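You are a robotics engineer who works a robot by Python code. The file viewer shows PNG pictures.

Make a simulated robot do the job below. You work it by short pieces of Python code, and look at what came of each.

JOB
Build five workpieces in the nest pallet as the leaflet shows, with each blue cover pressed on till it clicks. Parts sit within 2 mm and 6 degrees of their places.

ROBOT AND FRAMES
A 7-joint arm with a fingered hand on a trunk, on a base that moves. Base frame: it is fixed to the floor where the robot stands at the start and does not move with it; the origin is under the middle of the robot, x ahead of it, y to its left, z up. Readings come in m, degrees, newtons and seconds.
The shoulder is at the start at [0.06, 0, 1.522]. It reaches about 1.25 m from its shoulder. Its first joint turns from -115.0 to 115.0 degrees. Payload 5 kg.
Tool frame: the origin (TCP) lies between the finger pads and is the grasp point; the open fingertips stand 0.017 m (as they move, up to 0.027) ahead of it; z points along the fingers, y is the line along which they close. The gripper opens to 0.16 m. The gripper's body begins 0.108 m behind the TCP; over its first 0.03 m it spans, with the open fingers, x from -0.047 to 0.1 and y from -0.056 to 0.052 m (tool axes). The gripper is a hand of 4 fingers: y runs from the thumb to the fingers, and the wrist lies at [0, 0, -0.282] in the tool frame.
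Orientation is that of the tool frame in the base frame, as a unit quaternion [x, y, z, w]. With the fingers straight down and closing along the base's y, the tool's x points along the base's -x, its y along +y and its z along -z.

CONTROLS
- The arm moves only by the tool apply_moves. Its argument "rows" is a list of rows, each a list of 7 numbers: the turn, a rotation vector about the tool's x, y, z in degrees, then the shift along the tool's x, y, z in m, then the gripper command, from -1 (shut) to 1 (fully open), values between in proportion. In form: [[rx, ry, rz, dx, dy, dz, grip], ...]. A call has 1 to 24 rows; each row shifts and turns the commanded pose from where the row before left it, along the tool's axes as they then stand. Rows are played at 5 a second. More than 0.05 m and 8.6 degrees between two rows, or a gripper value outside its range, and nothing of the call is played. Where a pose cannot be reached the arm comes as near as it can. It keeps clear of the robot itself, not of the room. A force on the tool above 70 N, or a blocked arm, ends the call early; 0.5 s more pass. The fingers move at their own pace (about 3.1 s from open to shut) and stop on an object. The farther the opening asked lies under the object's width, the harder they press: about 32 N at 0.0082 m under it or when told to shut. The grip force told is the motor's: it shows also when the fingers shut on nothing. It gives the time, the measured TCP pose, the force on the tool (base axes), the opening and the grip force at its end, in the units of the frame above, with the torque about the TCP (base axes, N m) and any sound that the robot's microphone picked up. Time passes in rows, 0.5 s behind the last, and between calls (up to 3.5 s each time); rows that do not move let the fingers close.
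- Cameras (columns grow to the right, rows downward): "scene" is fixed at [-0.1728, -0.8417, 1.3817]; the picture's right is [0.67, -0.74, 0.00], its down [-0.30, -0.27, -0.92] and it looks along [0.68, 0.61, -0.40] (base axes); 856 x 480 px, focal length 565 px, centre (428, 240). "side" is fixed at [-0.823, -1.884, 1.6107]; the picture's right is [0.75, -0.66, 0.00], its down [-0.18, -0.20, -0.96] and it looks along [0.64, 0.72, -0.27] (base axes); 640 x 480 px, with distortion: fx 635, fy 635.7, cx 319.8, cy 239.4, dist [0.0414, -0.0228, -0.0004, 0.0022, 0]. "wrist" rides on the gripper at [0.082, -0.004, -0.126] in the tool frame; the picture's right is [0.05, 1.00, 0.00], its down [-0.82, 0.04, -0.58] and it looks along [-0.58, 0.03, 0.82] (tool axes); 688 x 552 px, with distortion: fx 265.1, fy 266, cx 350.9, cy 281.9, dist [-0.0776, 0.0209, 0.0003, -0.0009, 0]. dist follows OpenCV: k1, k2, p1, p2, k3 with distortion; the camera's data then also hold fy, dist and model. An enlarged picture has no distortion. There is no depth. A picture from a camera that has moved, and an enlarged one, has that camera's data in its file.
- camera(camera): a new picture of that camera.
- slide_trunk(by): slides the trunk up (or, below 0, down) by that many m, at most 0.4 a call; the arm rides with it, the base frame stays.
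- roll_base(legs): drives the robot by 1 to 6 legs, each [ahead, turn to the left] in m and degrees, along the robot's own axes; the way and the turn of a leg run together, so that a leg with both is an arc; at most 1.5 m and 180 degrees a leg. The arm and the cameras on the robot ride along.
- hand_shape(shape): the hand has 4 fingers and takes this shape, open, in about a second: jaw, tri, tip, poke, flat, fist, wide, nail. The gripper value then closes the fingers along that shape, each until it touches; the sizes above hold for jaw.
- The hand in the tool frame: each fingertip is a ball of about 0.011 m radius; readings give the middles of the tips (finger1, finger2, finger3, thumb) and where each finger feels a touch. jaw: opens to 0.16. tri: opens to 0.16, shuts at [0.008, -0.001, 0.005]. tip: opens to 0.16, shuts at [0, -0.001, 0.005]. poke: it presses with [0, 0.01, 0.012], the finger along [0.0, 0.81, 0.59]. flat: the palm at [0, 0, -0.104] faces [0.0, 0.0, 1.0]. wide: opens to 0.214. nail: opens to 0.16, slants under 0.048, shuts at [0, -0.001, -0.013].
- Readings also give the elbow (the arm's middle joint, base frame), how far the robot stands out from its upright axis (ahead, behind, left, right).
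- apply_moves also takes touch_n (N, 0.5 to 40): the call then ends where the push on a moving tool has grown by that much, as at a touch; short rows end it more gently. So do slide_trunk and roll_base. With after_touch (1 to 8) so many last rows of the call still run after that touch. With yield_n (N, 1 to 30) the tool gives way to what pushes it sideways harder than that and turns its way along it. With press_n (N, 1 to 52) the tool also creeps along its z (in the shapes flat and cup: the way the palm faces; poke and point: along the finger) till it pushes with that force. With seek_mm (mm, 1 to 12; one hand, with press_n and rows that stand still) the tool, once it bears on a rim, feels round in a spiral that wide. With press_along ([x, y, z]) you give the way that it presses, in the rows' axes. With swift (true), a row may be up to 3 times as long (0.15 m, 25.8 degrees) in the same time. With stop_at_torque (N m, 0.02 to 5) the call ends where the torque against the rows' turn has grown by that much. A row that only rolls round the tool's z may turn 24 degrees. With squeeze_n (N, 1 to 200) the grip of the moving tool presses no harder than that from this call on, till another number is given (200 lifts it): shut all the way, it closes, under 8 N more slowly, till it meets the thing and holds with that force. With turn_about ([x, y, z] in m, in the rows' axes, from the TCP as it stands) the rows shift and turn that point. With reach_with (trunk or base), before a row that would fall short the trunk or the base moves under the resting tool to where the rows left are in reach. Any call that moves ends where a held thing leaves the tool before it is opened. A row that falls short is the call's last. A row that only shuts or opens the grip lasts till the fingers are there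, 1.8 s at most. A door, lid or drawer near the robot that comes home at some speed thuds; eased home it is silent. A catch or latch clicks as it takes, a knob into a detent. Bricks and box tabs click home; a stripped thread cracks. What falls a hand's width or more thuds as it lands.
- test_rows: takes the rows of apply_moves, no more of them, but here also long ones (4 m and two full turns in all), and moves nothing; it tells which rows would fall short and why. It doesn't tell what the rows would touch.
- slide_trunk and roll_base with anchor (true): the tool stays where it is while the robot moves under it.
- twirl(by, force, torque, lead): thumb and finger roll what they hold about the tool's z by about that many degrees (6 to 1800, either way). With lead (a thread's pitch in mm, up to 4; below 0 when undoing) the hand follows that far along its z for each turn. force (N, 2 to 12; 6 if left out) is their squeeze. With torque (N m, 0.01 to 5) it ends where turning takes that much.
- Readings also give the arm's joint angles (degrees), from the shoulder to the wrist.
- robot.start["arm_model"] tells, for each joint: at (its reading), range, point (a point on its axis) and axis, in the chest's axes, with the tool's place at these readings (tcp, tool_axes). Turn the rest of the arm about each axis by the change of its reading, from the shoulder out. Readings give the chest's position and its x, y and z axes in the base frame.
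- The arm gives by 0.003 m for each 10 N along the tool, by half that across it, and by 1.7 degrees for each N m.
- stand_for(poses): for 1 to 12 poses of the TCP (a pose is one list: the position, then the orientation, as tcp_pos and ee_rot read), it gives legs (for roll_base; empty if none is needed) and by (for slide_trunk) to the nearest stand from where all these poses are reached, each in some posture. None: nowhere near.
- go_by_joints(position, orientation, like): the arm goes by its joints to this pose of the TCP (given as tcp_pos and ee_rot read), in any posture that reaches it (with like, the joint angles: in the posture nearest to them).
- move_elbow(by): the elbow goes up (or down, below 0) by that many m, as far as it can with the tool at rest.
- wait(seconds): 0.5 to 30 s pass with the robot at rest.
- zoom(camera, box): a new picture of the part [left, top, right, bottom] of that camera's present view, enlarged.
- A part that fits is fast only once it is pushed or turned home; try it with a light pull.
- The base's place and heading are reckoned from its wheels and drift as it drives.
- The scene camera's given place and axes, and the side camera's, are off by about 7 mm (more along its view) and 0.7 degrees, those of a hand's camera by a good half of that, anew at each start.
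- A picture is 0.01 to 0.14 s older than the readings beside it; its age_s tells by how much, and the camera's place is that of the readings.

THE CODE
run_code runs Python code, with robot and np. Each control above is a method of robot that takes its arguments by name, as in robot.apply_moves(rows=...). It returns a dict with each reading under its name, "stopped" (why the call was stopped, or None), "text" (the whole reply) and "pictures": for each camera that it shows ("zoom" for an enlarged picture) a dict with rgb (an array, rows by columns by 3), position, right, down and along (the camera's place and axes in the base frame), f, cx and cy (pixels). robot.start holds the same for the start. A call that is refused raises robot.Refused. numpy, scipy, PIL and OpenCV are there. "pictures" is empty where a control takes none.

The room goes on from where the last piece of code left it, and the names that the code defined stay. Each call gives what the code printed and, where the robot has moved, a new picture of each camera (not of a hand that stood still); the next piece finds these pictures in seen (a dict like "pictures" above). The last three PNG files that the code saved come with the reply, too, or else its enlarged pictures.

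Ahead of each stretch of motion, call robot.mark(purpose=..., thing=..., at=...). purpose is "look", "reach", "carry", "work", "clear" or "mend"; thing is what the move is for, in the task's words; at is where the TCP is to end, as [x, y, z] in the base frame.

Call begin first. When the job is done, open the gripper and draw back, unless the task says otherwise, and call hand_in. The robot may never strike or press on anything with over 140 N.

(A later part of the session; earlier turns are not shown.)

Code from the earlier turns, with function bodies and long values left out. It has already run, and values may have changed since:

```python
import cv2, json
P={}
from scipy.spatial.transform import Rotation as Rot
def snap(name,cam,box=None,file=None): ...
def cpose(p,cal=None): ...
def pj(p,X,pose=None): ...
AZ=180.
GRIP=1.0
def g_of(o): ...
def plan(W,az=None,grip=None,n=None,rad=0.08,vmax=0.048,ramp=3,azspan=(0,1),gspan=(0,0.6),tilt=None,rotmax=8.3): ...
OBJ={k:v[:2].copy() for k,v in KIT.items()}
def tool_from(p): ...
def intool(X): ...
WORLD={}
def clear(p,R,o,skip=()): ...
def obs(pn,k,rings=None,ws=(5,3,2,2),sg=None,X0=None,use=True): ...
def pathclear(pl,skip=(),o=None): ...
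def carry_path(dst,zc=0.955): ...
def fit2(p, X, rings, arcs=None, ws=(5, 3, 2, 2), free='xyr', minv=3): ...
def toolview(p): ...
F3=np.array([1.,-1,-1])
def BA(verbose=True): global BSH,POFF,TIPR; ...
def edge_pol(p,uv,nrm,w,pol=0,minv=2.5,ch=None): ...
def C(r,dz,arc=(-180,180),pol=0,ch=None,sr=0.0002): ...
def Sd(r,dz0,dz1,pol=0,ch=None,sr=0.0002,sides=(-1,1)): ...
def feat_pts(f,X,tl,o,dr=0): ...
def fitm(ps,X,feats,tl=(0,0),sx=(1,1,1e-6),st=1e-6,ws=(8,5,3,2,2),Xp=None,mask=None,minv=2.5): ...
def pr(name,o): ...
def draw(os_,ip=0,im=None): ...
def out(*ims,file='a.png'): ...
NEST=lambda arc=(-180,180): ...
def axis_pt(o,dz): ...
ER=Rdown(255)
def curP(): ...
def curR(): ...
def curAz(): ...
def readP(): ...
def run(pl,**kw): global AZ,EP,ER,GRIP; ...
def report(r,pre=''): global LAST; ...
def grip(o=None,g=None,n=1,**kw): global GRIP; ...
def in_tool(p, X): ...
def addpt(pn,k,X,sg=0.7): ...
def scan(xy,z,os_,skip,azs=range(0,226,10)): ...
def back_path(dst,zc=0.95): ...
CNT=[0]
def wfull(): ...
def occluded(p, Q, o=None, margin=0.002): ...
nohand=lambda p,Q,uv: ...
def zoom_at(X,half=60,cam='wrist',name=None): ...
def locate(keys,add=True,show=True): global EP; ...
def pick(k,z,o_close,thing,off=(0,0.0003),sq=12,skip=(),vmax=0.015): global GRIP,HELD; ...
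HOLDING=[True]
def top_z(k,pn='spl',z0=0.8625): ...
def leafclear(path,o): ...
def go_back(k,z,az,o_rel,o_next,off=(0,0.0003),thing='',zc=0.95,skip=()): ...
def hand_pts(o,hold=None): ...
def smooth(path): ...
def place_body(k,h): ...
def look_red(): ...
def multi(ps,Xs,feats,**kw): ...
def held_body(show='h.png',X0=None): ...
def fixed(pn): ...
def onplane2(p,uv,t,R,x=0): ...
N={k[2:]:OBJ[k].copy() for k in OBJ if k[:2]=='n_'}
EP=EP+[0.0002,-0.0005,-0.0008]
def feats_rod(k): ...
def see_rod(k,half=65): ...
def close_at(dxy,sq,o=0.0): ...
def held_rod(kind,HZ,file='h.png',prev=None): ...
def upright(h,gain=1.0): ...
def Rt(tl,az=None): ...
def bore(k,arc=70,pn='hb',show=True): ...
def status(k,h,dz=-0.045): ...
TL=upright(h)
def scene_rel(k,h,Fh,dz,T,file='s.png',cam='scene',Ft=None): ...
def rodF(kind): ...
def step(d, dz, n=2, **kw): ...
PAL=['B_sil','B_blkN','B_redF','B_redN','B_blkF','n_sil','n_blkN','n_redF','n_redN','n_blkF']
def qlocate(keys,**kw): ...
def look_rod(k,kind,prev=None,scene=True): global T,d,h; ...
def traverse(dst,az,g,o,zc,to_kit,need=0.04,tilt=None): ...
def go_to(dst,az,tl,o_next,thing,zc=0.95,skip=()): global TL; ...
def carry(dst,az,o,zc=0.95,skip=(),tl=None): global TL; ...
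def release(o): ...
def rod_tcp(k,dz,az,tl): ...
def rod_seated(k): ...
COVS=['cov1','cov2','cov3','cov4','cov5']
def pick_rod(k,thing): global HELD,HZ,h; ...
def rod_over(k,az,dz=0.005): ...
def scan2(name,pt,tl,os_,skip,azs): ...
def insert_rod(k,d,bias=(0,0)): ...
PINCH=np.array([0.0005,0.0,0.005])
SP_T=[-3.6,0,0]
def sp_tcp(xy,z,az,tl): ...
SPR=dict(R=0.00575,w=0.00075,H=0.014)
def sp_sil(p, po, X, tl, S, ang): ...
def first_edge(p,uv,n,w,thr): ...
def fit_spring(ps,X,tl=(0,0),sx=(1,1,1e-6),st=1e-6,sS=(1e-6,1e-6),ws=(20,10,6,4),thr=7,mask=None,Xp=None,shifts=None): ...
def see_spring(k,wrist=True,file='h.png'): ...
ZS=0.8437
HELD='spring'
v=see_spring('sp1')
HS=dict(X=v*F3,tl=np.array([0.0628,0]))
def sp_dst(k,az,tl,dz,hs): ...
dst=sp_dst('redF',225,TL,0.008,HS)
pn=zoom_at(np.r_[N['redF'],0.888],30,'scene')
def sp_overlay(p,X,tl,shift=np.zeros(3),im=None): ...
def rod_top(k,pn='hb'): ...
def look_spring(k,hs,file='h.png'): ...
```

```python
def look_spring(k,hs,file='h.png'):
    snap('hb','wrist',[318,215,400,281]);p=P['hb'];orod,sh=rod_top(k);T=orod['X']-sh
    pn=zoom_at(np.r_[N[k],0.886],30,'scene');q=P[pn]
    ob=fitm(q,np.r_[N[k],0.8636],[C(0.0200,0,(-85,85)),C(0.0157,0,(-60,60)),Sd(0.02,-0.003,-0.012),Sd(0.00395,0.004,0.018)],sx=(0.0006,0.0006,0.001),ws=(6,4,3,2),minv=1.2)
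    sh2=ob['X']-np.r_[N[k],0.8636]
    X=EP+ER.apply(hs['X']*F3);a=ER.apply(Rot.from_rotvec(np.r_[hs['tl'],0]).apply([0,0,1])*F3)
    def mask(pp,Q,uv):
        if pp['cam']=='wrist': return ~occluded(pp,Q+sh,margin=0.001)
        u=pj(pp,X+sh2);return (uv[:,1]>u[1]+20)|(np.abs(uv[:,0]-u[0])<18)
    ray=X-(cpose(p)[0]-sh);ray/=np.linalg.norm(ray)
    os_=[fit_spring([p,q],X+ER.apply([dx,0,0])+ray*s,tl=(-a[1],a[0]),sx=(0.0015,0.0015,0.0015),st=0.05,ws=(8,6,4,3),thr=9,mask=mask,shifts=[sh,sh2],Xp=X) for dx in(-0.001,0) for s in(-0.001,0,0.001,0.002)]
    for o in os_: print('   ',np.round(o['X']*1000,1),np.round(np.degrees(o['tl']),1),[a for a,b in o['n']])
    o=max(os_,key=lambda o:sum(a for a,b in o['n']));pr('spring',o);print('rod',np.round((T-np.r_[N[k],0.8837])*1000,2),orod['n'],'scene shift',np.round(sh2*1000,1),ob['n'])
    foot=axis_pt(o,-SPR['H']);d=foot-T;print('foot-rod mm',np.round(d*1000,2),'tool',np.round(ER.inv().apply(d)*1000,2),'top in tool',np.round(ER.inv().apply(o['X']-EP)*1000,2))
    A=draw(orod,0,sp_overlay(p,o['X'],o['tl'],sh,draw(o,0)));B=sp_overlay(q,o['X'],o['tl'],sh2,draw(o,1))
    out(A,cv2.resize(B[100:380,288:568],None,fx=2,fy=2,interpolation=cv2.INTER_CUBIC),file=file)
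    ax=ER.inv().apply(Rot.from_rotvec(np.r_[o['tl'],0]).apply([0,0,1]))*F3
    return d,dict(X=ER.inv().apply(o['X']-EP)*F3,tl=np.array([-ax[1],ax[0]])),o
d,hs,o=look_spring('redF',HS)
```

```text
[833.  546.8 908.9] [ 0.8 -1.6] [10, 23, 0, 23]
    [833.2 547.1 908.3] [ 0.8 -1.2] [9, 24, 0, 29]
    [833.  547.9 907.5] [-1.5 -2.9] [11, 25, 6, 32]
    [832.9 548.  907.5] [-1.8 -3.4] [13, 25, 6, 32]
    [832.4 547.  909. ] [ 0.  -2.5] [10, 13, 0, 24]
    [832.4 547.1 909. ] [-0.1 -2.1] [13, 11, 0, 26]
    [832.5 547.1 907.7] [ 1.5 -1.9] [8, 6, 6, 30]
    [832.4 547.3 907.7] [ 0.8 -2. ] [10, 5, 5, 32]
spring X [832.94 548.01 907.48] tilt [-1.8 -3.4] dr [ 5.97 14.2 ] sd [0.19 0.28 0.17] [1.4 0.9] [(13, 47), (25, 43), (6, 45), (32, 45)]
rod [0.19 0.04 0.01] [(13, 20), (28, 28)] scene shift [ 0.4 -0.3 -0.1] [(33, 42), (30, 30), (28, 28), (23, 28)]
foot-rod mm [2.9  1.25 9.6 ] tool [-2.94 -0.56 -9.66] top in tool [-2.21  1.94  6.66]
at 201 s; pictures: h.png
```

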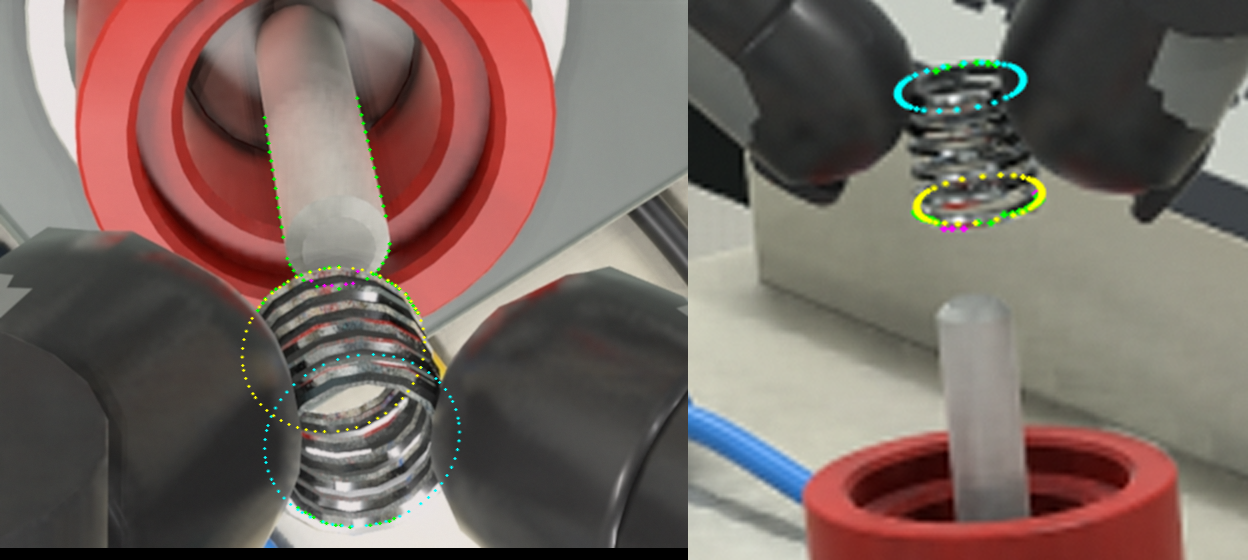

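```python
robot.mark(purpose='carry',thing='spring',at=[0.8307,0.5445,0.886])
dm=d+0.3*(o['X']-axis_pt(o,-SPR['H']))*[1,1,0]
r=step(dm,0.0008,n=3)
qlocate(PAL);d,hs,o=look_spring('redF',hs)
```

```text
3 rows e [-0.2  0.2 -2. ] stop: None t 202.3 est [0.8304 0.5434 0.905 ] read [0.8302 0.5436 0.9032] rot [-0.1  -0.27  0.07] F [0.1, 0.4, -0.1] T [-0.04, -0.05, 0.01] open 0.0085 5.4 q [-31.9, 60.1, 13.2, 69.3, -9.9, 51.7, -90.1]
    ['touch: [-, [-0.0014, 0.0075, 0.0065], -, [-0.0023, -0.0051, 0.0049]]']
5 marks; locate: est [0.8304 0.5434 0.905 ] -> [0.8305 0.5442 0.9049] res [-0.22 -0.
    [830.8 547.8 898.8] [-1.9 -1.7] [2, 25, 0, 30]
    [831.4 548.1 897.8] [-0.9 -0.5] [3, 29, 3, 35]
    [831.2 548.2 897.7] [-1.  -1.5] [3, 26, 4, 40]
    [830.6 548.1 897. ] [ 0.5 -5.7] [15, 29, 7, 15]
    [830.  547.4 898.7] [-2.6 -4.7] [14, 21, 0, 23]
    [830.4 548.  897.7] [-3.2 -3.9] [14, 24, 6, 34]
    [830.4 548.  897.7] [-3.2 -3.9] [14, 23, 6, 33]
    [830.6 548.1 897.5] [-2.8 -3.7] [14, 24, 7, 20]
spring X [830.45 548.01 897.75] tilt [-3.2 -3.9] dr [ 5.97 14.2 ] sd [0.14 0.28 0.18] [1.4 0.7] [(14, 47), (24, 43), (6, 45), (34, 45)]
rod [0.53 0.42 0.02] [(9, 20), (23, 28)] scene shift [ 0.3 -0.2 -0.1] [(32, 42), (30, 30), (28, 28), (25, 28)]
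foot-rod mm [ 0.19  0.52 -0.12] tool [-0.5   0.22  0.13] top in tool [-2.68  2.3   7.32]
at 202 s; pictures: scene, wrist, side, h.png
```

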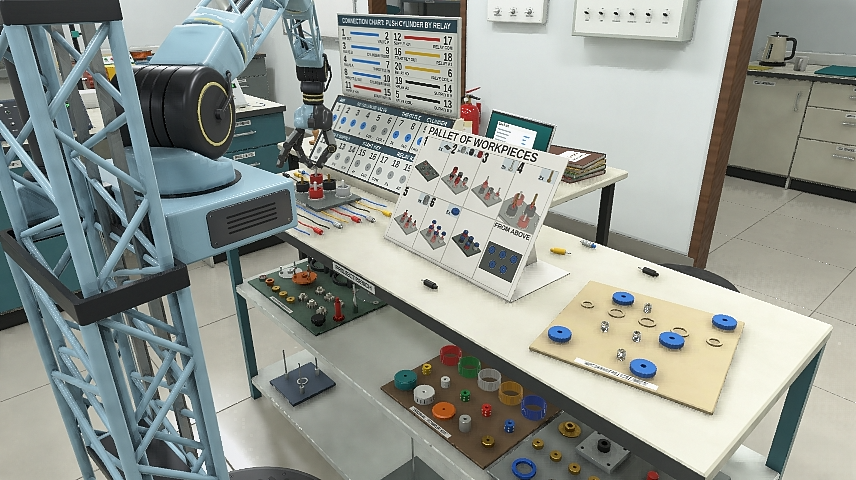

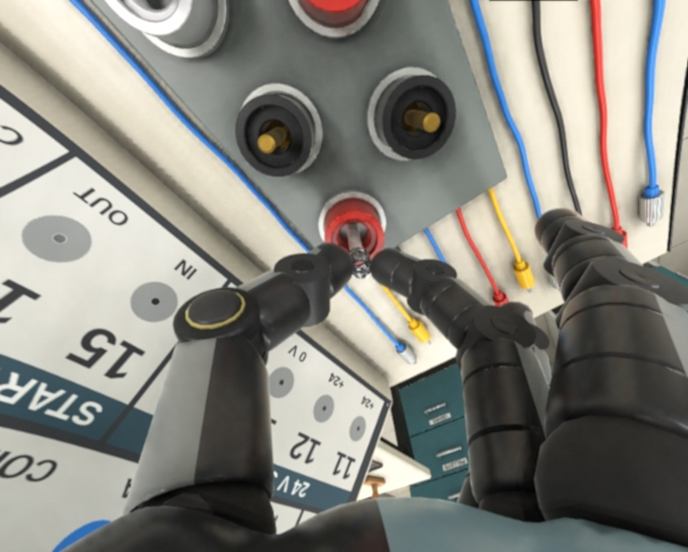

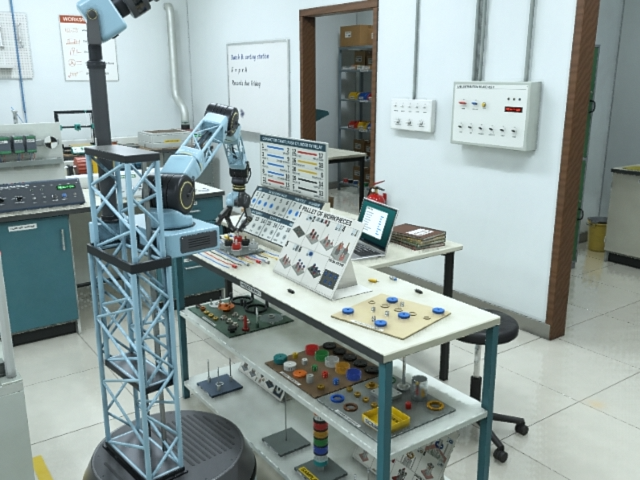

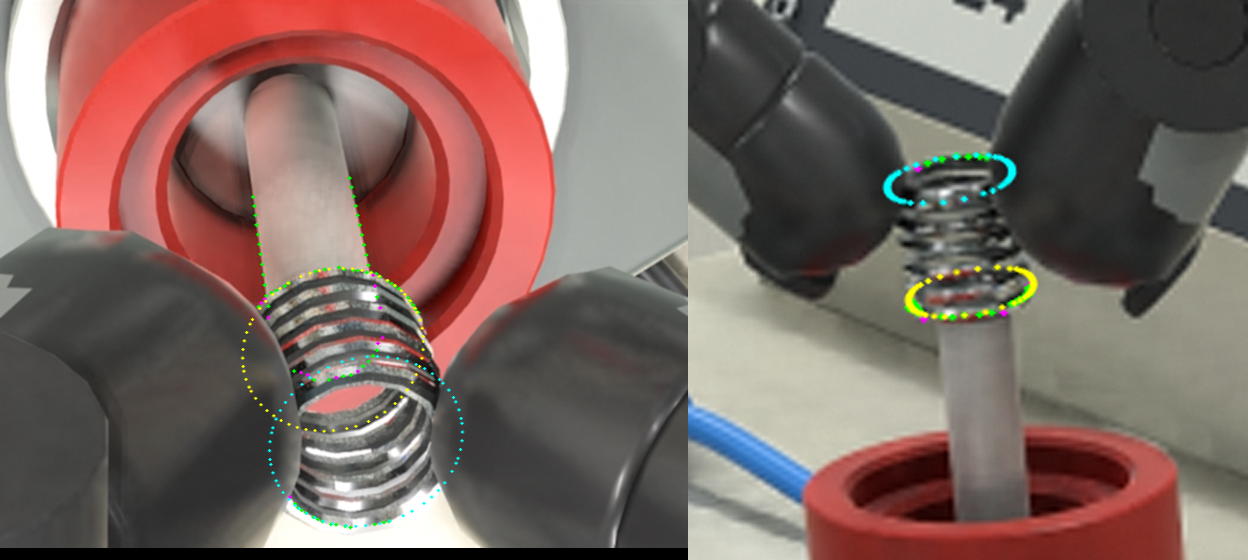

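```python
T,ob=bore('redF');foot=axis_pt(o,-SPR['H']);print('foot-bore',np.round((foot-T)*1000,2),'top-bore',np.round((o['X']-T)*1000,2))
def slide_spring(k,dxy,zfoot,zend=0.8650):
    t=EP+np.r_[-dxy,zend-zfoot]
    robot.mark(purpose='carry',thing='spring',at=t.tolist())
    r=run(plan([np.r_[t[:2],EP[2]-0.0015],t],vmax=0.004,ramp=2,tilt=TL,rad=0.001),touch_n=3)
    snap('pl','wrist',[308,205,410,287]);pn=zoom_at(np.r_[N[k],0.872],30,'scene');out(P['pl']['rgb'],P[pn]['rgb']);return r
dxy=((0.7*foot+0.3*o['X'])-T)[:2]*0.6
r=slide_spring('redF',dxy,foot[2])
```

```text
bore redF X [831.07 546.48 863.6 ] tilt [-0.  0.] dr [0.09 0.27 0.55] sd [0.06 0.06 0.  ] [0. 0.] [(28, 50), (19, 35), (12, 27)]
foot-bore [ 0.43  0.92 20.01] top-bore [-0.54  1.72 34.16]
7 rows e [-0.6 -1.5 -2.7] stop: None t 204.0 est [0.8303 0.5433 0.886 ] read [0.8298 0.542  0.8836] rot [-0.06 -0.21  0.13] F [1.3, -0.5, -0.7] T [0.0, 0.01, 0.02] open 0.0085 4.8 q [-31.9, 61.4, 13.1, 69.3, -10.2, 50.4, -90.1]
    ['touch: [-, [-0.0017, 0.0081, 0.0057], -, [-0.0017, -0.0055, 0.0047]]']
at 204 s; pictures: scene, wrist, side, a.png
```

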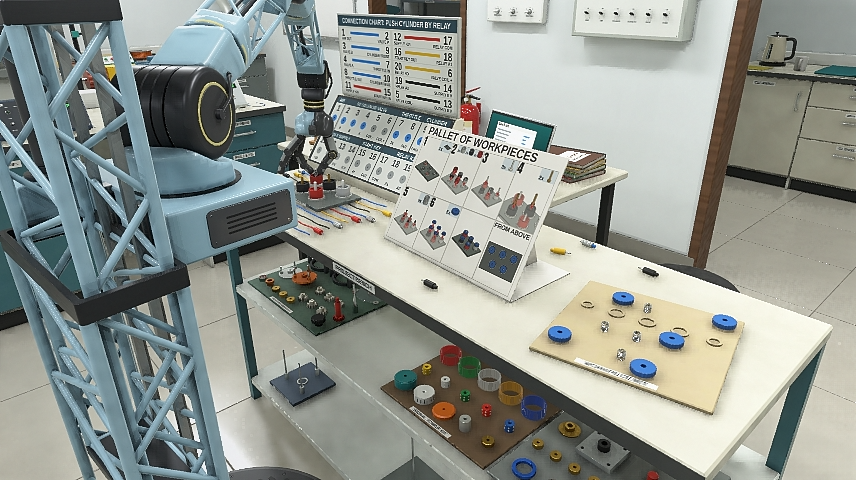

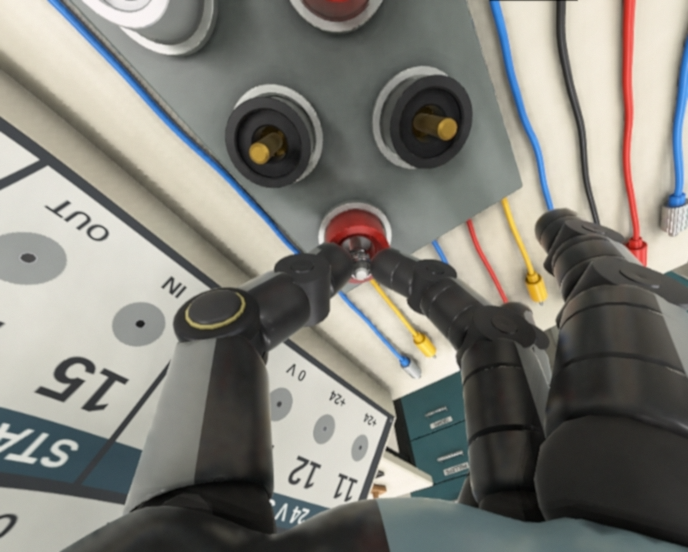

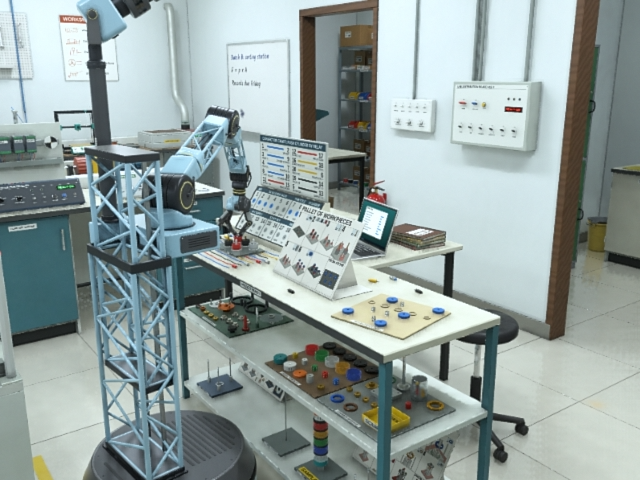

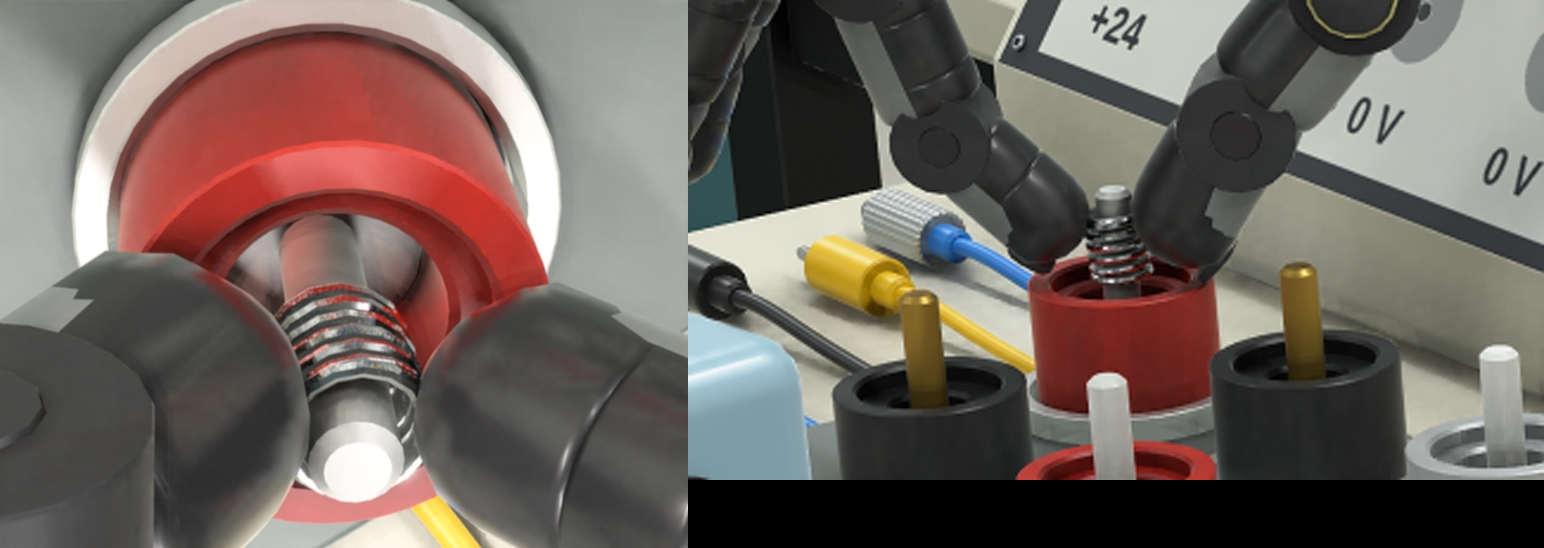

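```python
release(0.021)
snap('pl','wrist',[308,205,410,287]);pn=zoom_at(np.r_[N['redF'],0.872],30,'scene');out(P['pl']['rgb'],P[pn]['rgb'])
def scan3(k,z,tl,skip,azs,os_=(0.009,0.022)):
    # idle fingers stay high at the grasp itself and come down slowly while it is lifted
    res=[]
    for a in azs:
        R=Rt(tl,a);t=np.r_[OBJ[k],z]-R.apply(PINCH);HOLDING[0]=False
        c=min(clear(t+[0,0,dz],R,o,skip)[0] for dz in(0,0.015,0.03,0.06) for o in os_)
        HOLDING[0]=True;c2=min(clear(t+[0,0,dz],R,os_[0],skip)[0] for dz in(0,0.015,0.03,0.06));HOLDING[0]=False
        res.append('%d:%d/%d'%(a,c,c2))
    print(k,' '.join(res))
for k in ['sp2','sp3','sp4','sp5']: scan3(k,0.8438,SP_T,[k],range(40,221,10))
```

```text
grip stop: None t 205.5 est [0.8303 0.5433 0.886 ] read [0.8297 0.5419 0.8839] rot [-0.07 -0.21  0.13] F [-0.4, -0.3, -0.7] T [-0.03, 0.06, 0.0] open 0.0188 0.0 q [-31.9, 61.4, 13.1, 69.3, -10.2, 50.5, -90.1]
    ['mean force: [0.09, 0.15, 0.14]']
    tips [[0.03, 0.1219, -0.0119], [0.0, 0.021, 0.0075], [-0.0291, 0.1167, -0.0073], [-0.0002, -0.023, 0.0047]]
sp2 40:-1/-4 50:2/0 60:-5/-3 70:3/2 80:-1/-4 90:-5/-4 100:4/4 110:-1/-4 120:-1/-4 130:4/2 140:12/9 150:8/5 160:8/5 170:10/10 180:9/13 190:9/13 200:9/5 210:1/-1 220:1/-2
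sp3 40:3/5 50:4/6 60:7/7 70:8/5 80:-1/-2 90:-3/-4 100:4/6 110:-1/1 120:-3/-7 130:3/1 140:-1/0 150:6/5 160:8/5 170:6/6 180:5/9 190:2/7 200:-1/-1 210:0/4 220:1/6
sp4 40:-1/-4 50:-1/-4 60:-1/-2 70:-1/-1 80:-1/-4 90:-1/-4 100:5/3 110:2/1 120:-2/0 130:-5/-2 140:-8/-4 150:-10/-5 160:-10/-6 170:-10/-6 180:-9/-5 190:-8/-4 200:-5/-4 210:-1/-4 220:2/2
sp5 40:-1/-1 50:9/9 60:6/7 70:2/4 80:0/2 90:-1/1 100:-6/0 110:-7/-2 120:-7/-1 130:-3/0 140:0/2 150:1/4 160:0/4 170:-1/3 180:-1/3 190:0/2 200:1/2 210:4/7 220:5/2
at 206 s; pictures: scene, wrist, side, a.png
```

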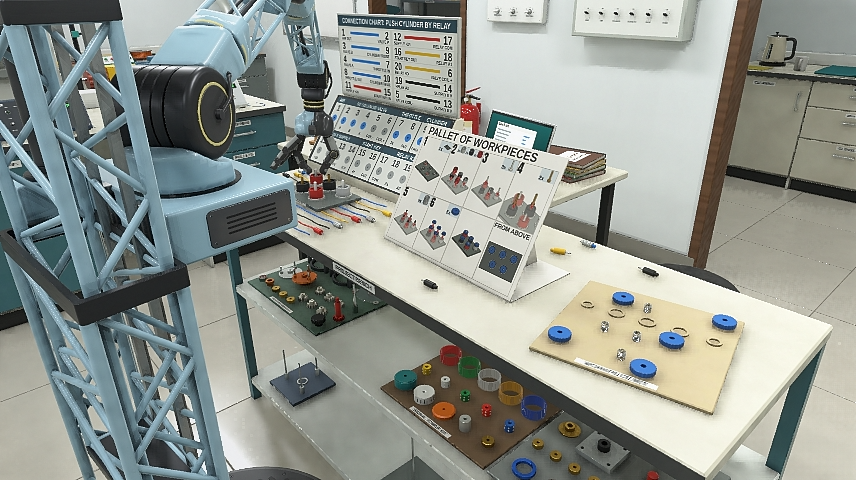

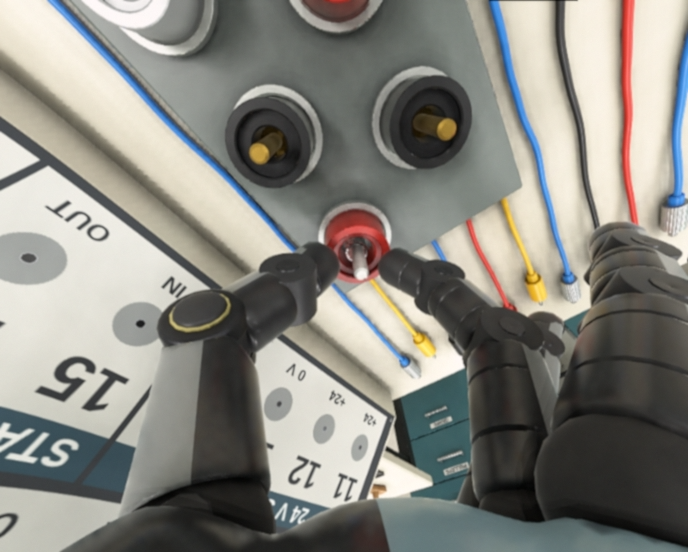

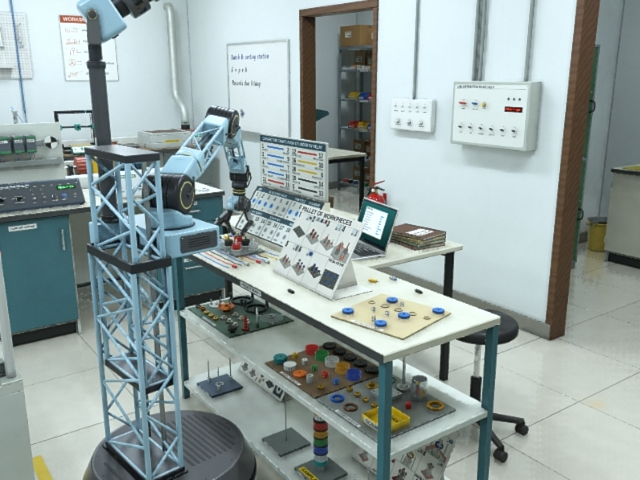

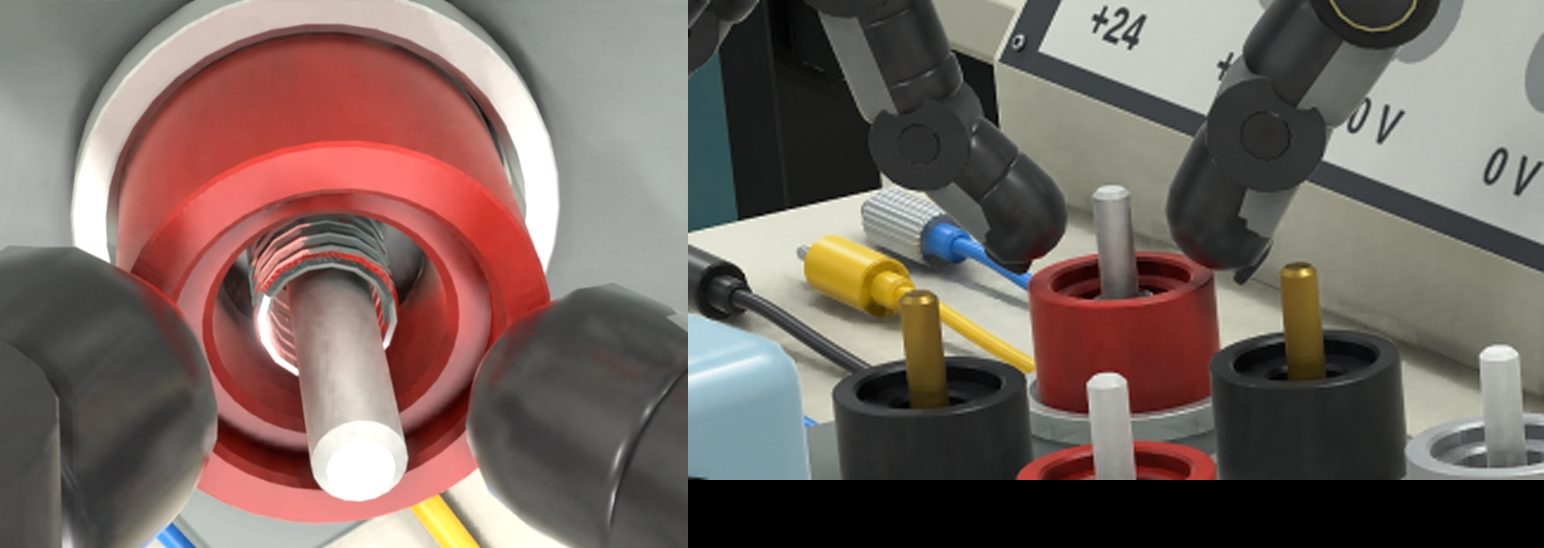

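```python
SPIN=np.array([0.0005,0.0006,0.005])
def sp_tcp(xy,z,az,tl): return np.r_[xy,z]-Rt(tl,az).apply(SPIN)
def fetch_spring(k,az,frm):
    global v
    dst=sp_tcp(OBJ[k],ZS+0.021,az,SP_T)
    go_to(dst,az,SP_T,0.021,'spring',skip=['R_'+frm,'B_'+frm])
    qlocate(COVS);v=see_spring(k);c=EP+ER.apply(v);print('  vs map',np.round((c[:2]-OBJ[k])*1000,1));assert np.linalg.norm(c[:2]-OBJ[k])<0.004
    OBJ[k]=c[:2];t=sp_tcp(c[:2],ZS+0.0002,AZ,TL)
    robot.mark(purpose='reach',thing='spring',at=t.tolist())
    r=run(plan([t+[0,0,0.5*(EP[2]-t[2])],t],n=4,ramp=1.5,rad=0.004,tilt=TL))
    qlocate(COVS);v=see_spring(k);print(r['fingertips'])
fetch_spring('sp2',185,'redF')
```

```text
path 1.193 via [0.66, 0.13] [0.59, -0.38] (0.18, 0.82) fixture clearance 0.0469
clearance (np.float64(12.2), 'sp2')
24 rows swift e [-0.4 -1.7 -2.2] stop: None t 210.9 est [ 0.66   -0.5006  0.8675] read [ 0.66   -0.5007  0.8674] rot [ 0.08  0.11 -0.03] F [-0.8, -0.7, -0.3] T [-0.01, 0.0, 0.02] open 0.0188 0.0 q [51.0, 50.0, 4.3, 96.7, -2.1, 36.1, -141.3]
4 marks; locate: est [ 0.66   -0.5006  0.8675] -> [ 0.6603 -0.501   0.8677] res [-0.
sp2 scene X [ 660.71 -497.58  843.7 ] tilt [0. 0.] dr [ 5.97 14.2 ] sd [0.16 0.1  0.  ] [0. 0.] [(37, 45), (20, 45)]
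sp2 wrist X [ 661.1  -497.49  843.7 ] tilt [0. 0.] dr [ 5.97 14.2 ] sd [0.05 0.05 0.  ] [0. 0.] [(21, 47), (28, 43)]
  top in tool [-1.15  1.99 24.2 ]
  vs map [1.3 0.6]
4 rows e [1.4 1.7 1.6] stop: None t 212.1 est [ 0.6619 -0.4981  0.8491] read [ 0.6631 -0.4967  0.8505] rot [ 0.13 -0.   -0.04] F [0.2, -0.1, -0.7] T [0.04, -0.01, 0.0] open 0.0188 0.0 q [50.6, 51.6, 4.4, 96.7, -2.3, 34.6, -140.8]
4 marks; locate: est [ 0.6619 -0.4981  0.8491] -> [ 0.6623 -0.4967  0.8496] res [-0.
sp2 scene X [ 660.77 -497.43  843.7 ] tilt [-0.  0.] dr [ 5.97 14.2 ] sd [0.13 0.09 0.  ] [0. 0.] [(40, 45), (42, 45)]
sp2 wrist X [ 660.93 -497.32  843.7 ] tilt [-0.  0.] dr [ 5.97 14.2 ] sd [0.05 0.04 0.  ] [0. 0.] [(20, 47), (37, 43)]
  top in tool [ 1.46 -0.8   5.84]
[[0.0295, 0.1249, -0.015], [0.0, 0.021, 0.0075], [-0.0299, 0.1239, -0.0152], [-0.0002, -0.023, 0.0047]]
at 212 s; pictures: scene, wrist, side, h.png
```

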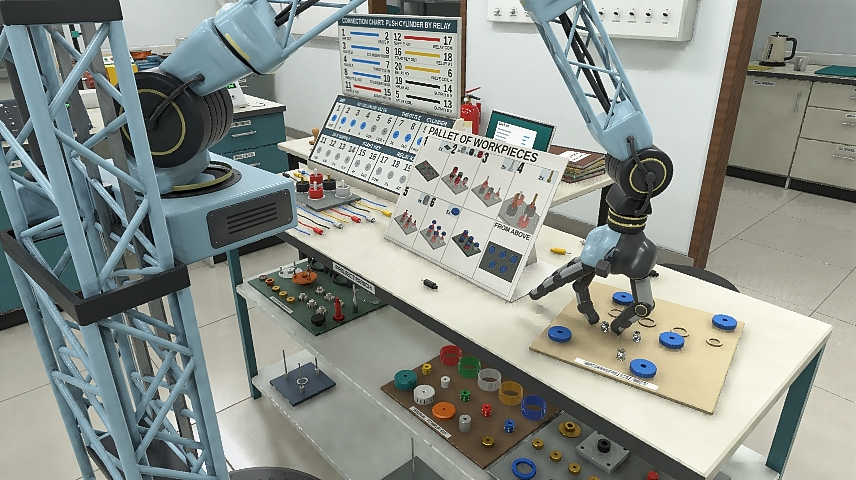

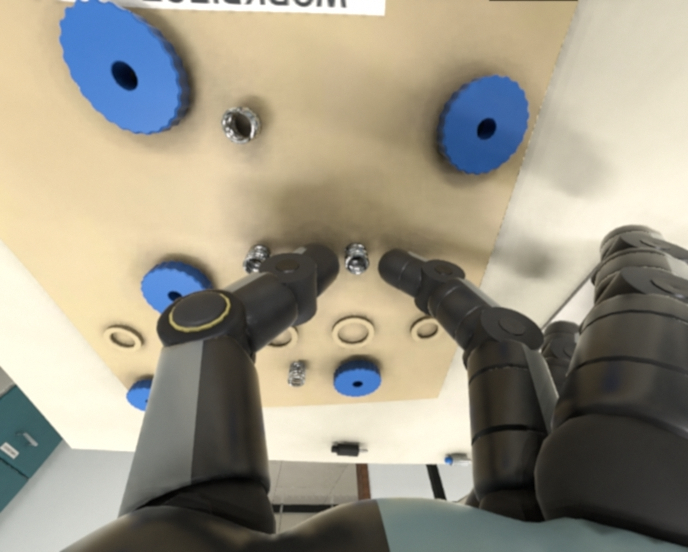

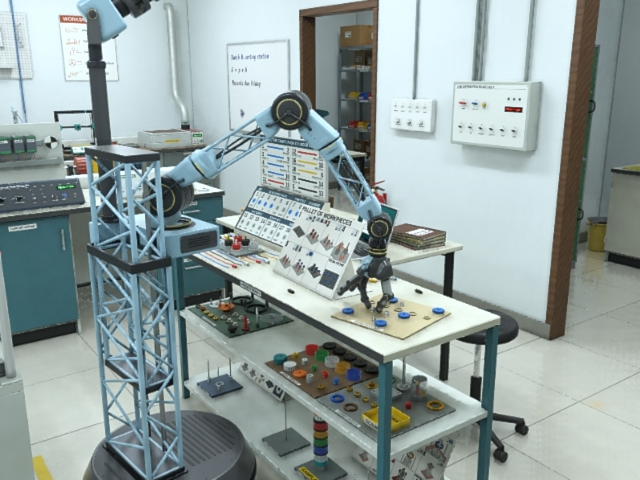

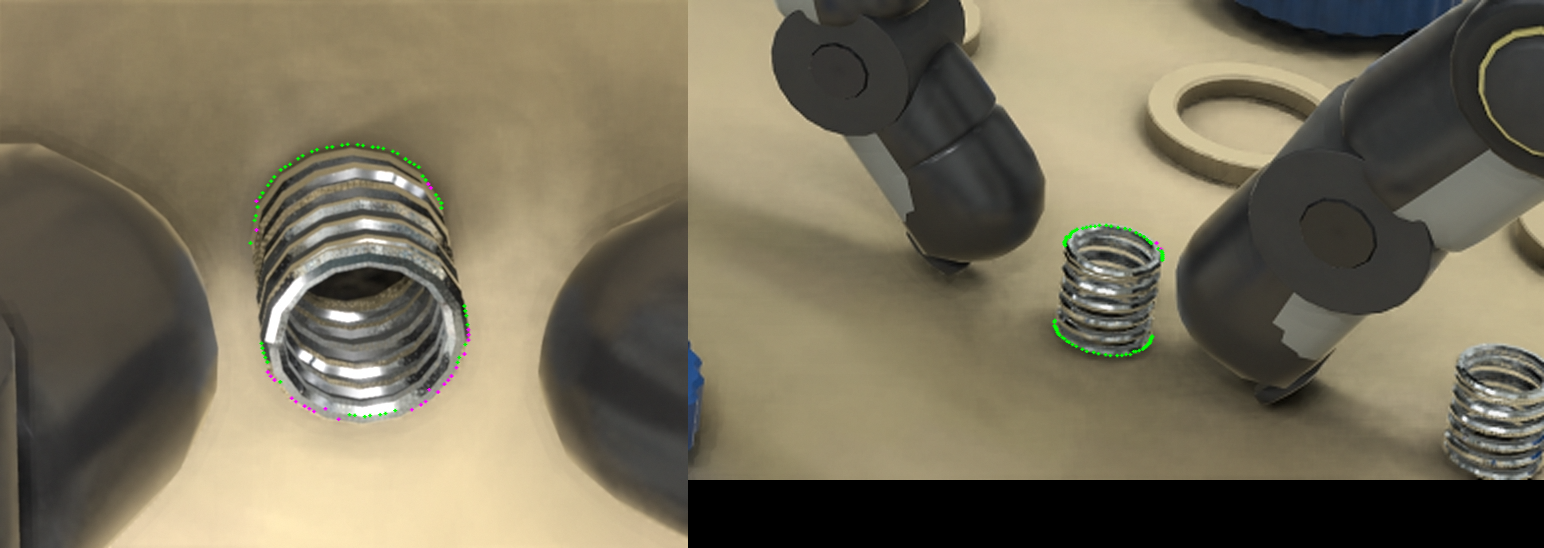

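```python
def pinch_spring(k,gain=0.7):
    global HELD,v,HS
    e=(v-SPIN)*gain;e[2]=np.clip(e[2],-0.0005,0.0008);print('trim',np.round(e*1000,2))
    if np.linalg.norm(e[:2])<0.0004 and e[2]<0.0004: path=[(EP.copy(),ER,g_of(0))]
    else: t=EP+ER.apply(e);path=[(t,ER,GRIP),(t,ER,g_of(0))]
    r=run((path,AZ),squeeze_n=5);print('    tips',r['fingertips']);HELD='spring';WORLD.pop(k)
    qlocate(COVS);v=see_spring(k);HS=dict(X=v*F3,tl=np.array([0.0628,0]))
pinch_spring('sp2')
```

```text
trim [ 0.67 -0.98  0.59]
2 rows e [-0.2  0.1 -0.5] stop: None t 213.6 est [ 0.6617 -0.4977  0.8489] read [ 0.6615 -0.4977  0.8484] rot [ 0.11  0.01 -0.02] F [0.2, 0.3, 1.6] T [-0.03, 0.01, 0.03] open 0.008 5.0 q [50.8, 51.7, 4.4, 96.6, -2.4, 34.5, -141.0]
    ['touch: [-, [0.0006, 0.007, 0.0064], -, [-0.0004, -0.0084, 0.0067]]']
    tips [[0.0295, 0.1128, -0.0055], [-0.0002, 0.0143, 0.0065], [-0.0297, 0.1129, -0.0055], [-0.0001, -0.0161, 0.0042]]
3 marks; locate: est [ 0.6617 -0.4977  0.8489] -> [ 0.6611 -0.4983  0.8483] res [-0.
sp2 scene X [ 660.45 -498.06  843.7 ] tilt [-0. -0.] dr [ 5.97 14.2 ] sd [0.16 0.11 0.  ] [0. 0.] [(13, 45), (36, 45)]
sp2 wrist X [ 660.72 -497.82  843.7 ] tilt [0. 0.] dr [ 5.97 14.2 ] sd [0.05 0.08 0.  ] [0. 0.] [(0, 47), (25, 43)]
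  top in tool [0.35 0.28 4.62]
at 214 s; pictures: scene, wrist, side, h.png
```

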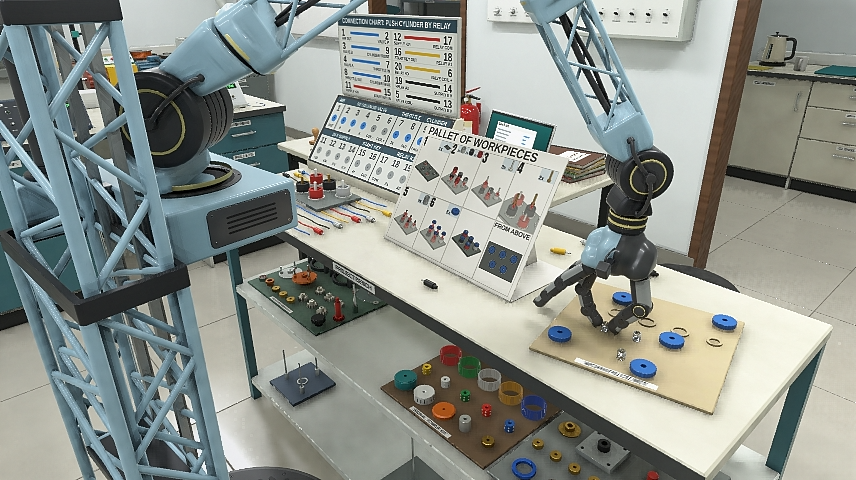

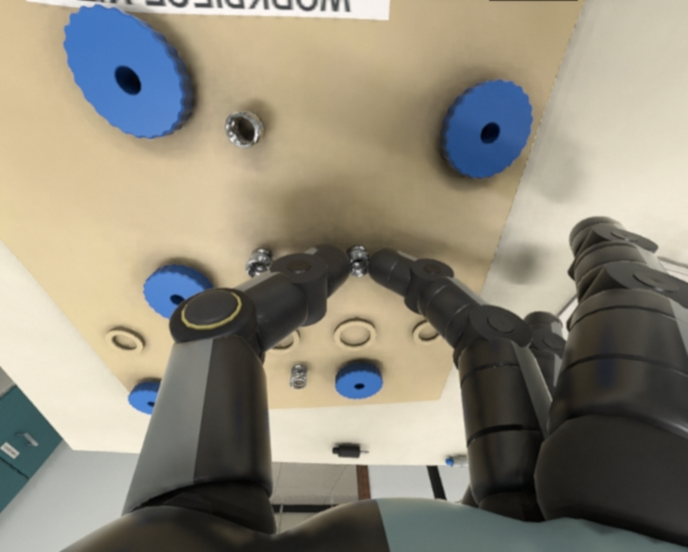

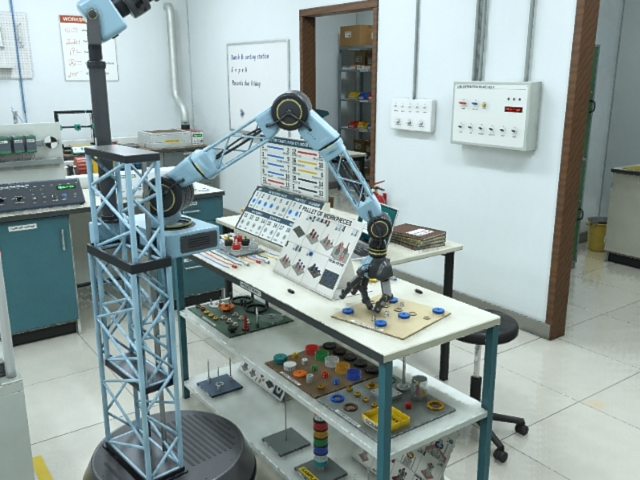

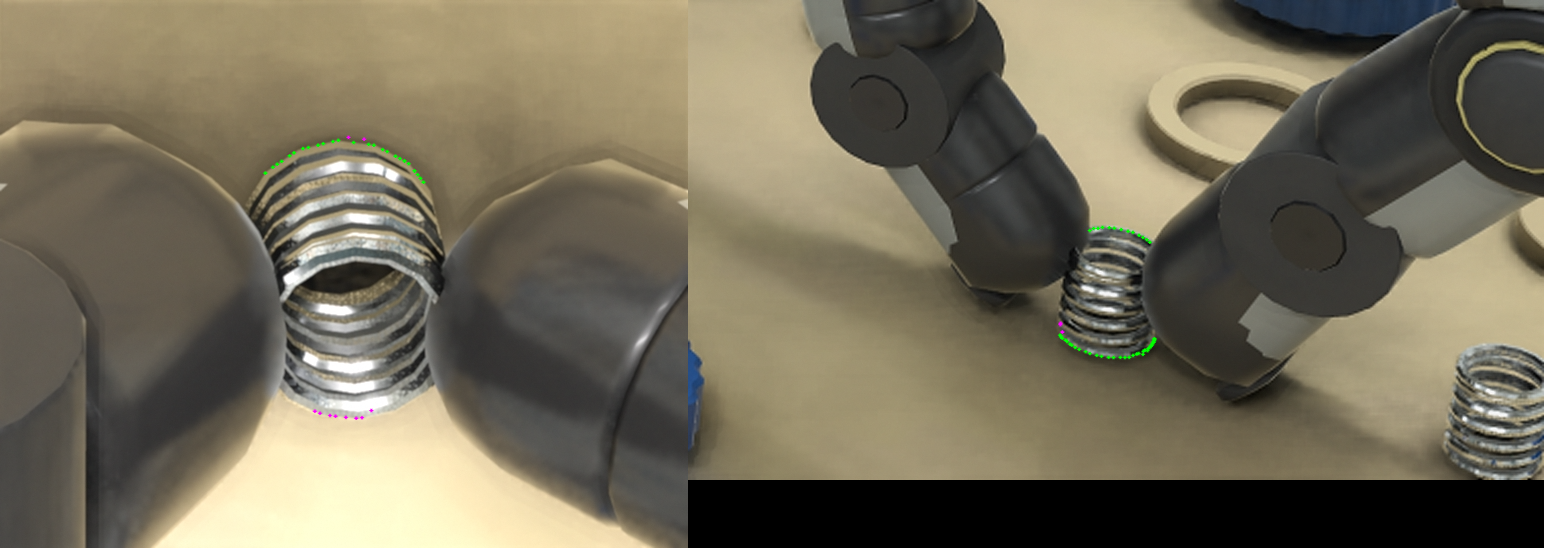

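```python
def look_spring(k,hs,file='h.png',st=0.03):
    snap('hb','wrist',[314,205,404,277]);p=P['hb'];sh=tool_from(p)[0]-EP
    T,obw=bore(k);T=np.r_[T[:2],0.8837]
    pn=zoom_at(np.r_[N[k],0.886],30,'scene');q=P[pn]
    ob=fitm(q,np.r_[N[k],0.8636],[C(0.0200,0,(-85,85)),C(0.0157,0,(-60,60)),Sd(0.02,-0.003,-0.012),Sd(0.00395,0.004,0.018)],sx=(0.0006,0.0006,0.001),ws=(6,4,3,2),minv=1.2)
    sh2=ob['X']-np.r_[T[:2],0.8636]
    X=EP+ER.apply(hs['X']*F3);a=ER.apply(Rot.from_rotvec(np.r_[hs['tl'],0]).apply([0,0,1])*F3)
    def mask(pp,Q,uv):
        if pp['cam']=='wrist': return ~occluded(pp,Q+sh,margin=0.0005)
        u=pj(pp,X+sh2);return (uv[:,1]>u[1]+20)|(np.abs(uv[:,0]-u[0])<18)
    ray=X-(cpose(p)[0]-sh);ray/=np.linalg.norm(ray)
    os_=[fit_spring([p,q],X+ER.apply([dx,0,0])+ray*s,tl=(-a[1],a[0]),sx=(0.0015,0.0015,0.0015),st=st,ws=(8,6,4,3),thr=9,mask=mask,shifts=[sh,sh2],Xp=X) for dx in(-0.0008,0) for s in(-0.001,0,0.001,0.002)]
    os_.sort(key=lambda o:-sum(a for a,b in o['n']))
    for o in os_[:3]: print('   ',np.round(o['X']*1000,1),np.round(np.degrees(o['tl']),1),[a for a,b in o['n']])
    o=os_[0];print('scene shift',np.round(sh2*1000,1),ob['n'])
    foot=axis_pt(o,-SPR['H']);d=foot-T;print('foot-rod mm',np.round(d*1000,2),'tool',np.round(ER.inv().apply(d)*1000,2),'top in tool',np.round(ER.inv().apply(o['X']-EP)*1000,2))
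    A=draw(obw,0,sp_overlay(p,o['X'],o['tl'],sh,draw(o,0)));B=sp_overlay(q,o['X'],o['tl'],sh2,draw(o,1))
    out(A,cv2.resize(B[100:380,288:568],None,fx=2,fy=2,interpolation=cv2.INTER_CUBIC),file=file)
    ax=ER.inv().apply(Rot.from_rotvec(np.r_[o['tl'],0]).apply([0,0,1]))*F3
    return d,dict(X=ER.inv().apply(o['X']-EP)*F3,tl=np.array([-ax[1],ax[0]])),o
def bring_spring(k,az):
    global d,hs,o
    dst=sp_dst(k,az,TL,0.008,HS);r=carry(dst,az,0.009)
    qlocate(PAL);d,hs,o=look_spring(k,HS)
bring_spring('blkF',235)
```

```text
path 1.12 via [0.59, -0.31] [0.66, 0.13] (0.18, 0.82) fixture clearance 0.0424
clearance (np.float64(10.7), 'R_blkF')
24 rows swift e [0.2 2.6 1.6] stop: None t 218.9 est [0.822  0.4732 0.9121] read [0.822  0.4732 0.9121] rot [0.08 0.1  0.21] F [-0.4, 1.0, 0.6] T [0.02, 0.0, 0.01] open 0.0075 5.9 q [-26.8, 55.1, 14.6, 79.4, -11.7, 48.2, -101.4]
    ['touch: [-, [0.0002, 0.0063, 0.0061], -, [-0.0011, -0.0072, 0.0047]]']
    tips [[0.0304, 0.0992, 0.0012], [-0.0002, 0.0143, 0.0065], [-0.0303, 0.1001, 0.0018], [-0.0001, -0.0161, 0.0042]]
9 marks; locate: est [0.822  0.4732 0.9121] -> [0.8219 0.4743 0.9127] res [ 0.41 -0.
bore blkF X [821.31 471.06 863.6 ] tilt [-0.  0.] dr [-0.03  0.3   0.45] sd [0.04 0.06 0.  ] [0. 0.] [(34, 50), (24, 35), (22, 27)]
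    [821.6 475.4 906.6] [ 0.3 -0.7] [3, 31, 6, 38]
    [821.6 475.4 906.6] [ 0.3 -0.7] [3, 30, 6, 38]
    [821.7 475.3 906.7] [ 0.4 -0.6] [2, 31, 5, 37]
scene shift [-0.  -0.5 -0. ] [(24, 42), (29, 30), (22, 28), (26, 28)]
foot-rod mm [0.49 4.27 8.73] tool [-3.78  2.59 -8.59] top in tool [-0.76  0.47  6.12]
at 219 s; pictures: scene, wrist, side, h.png
```

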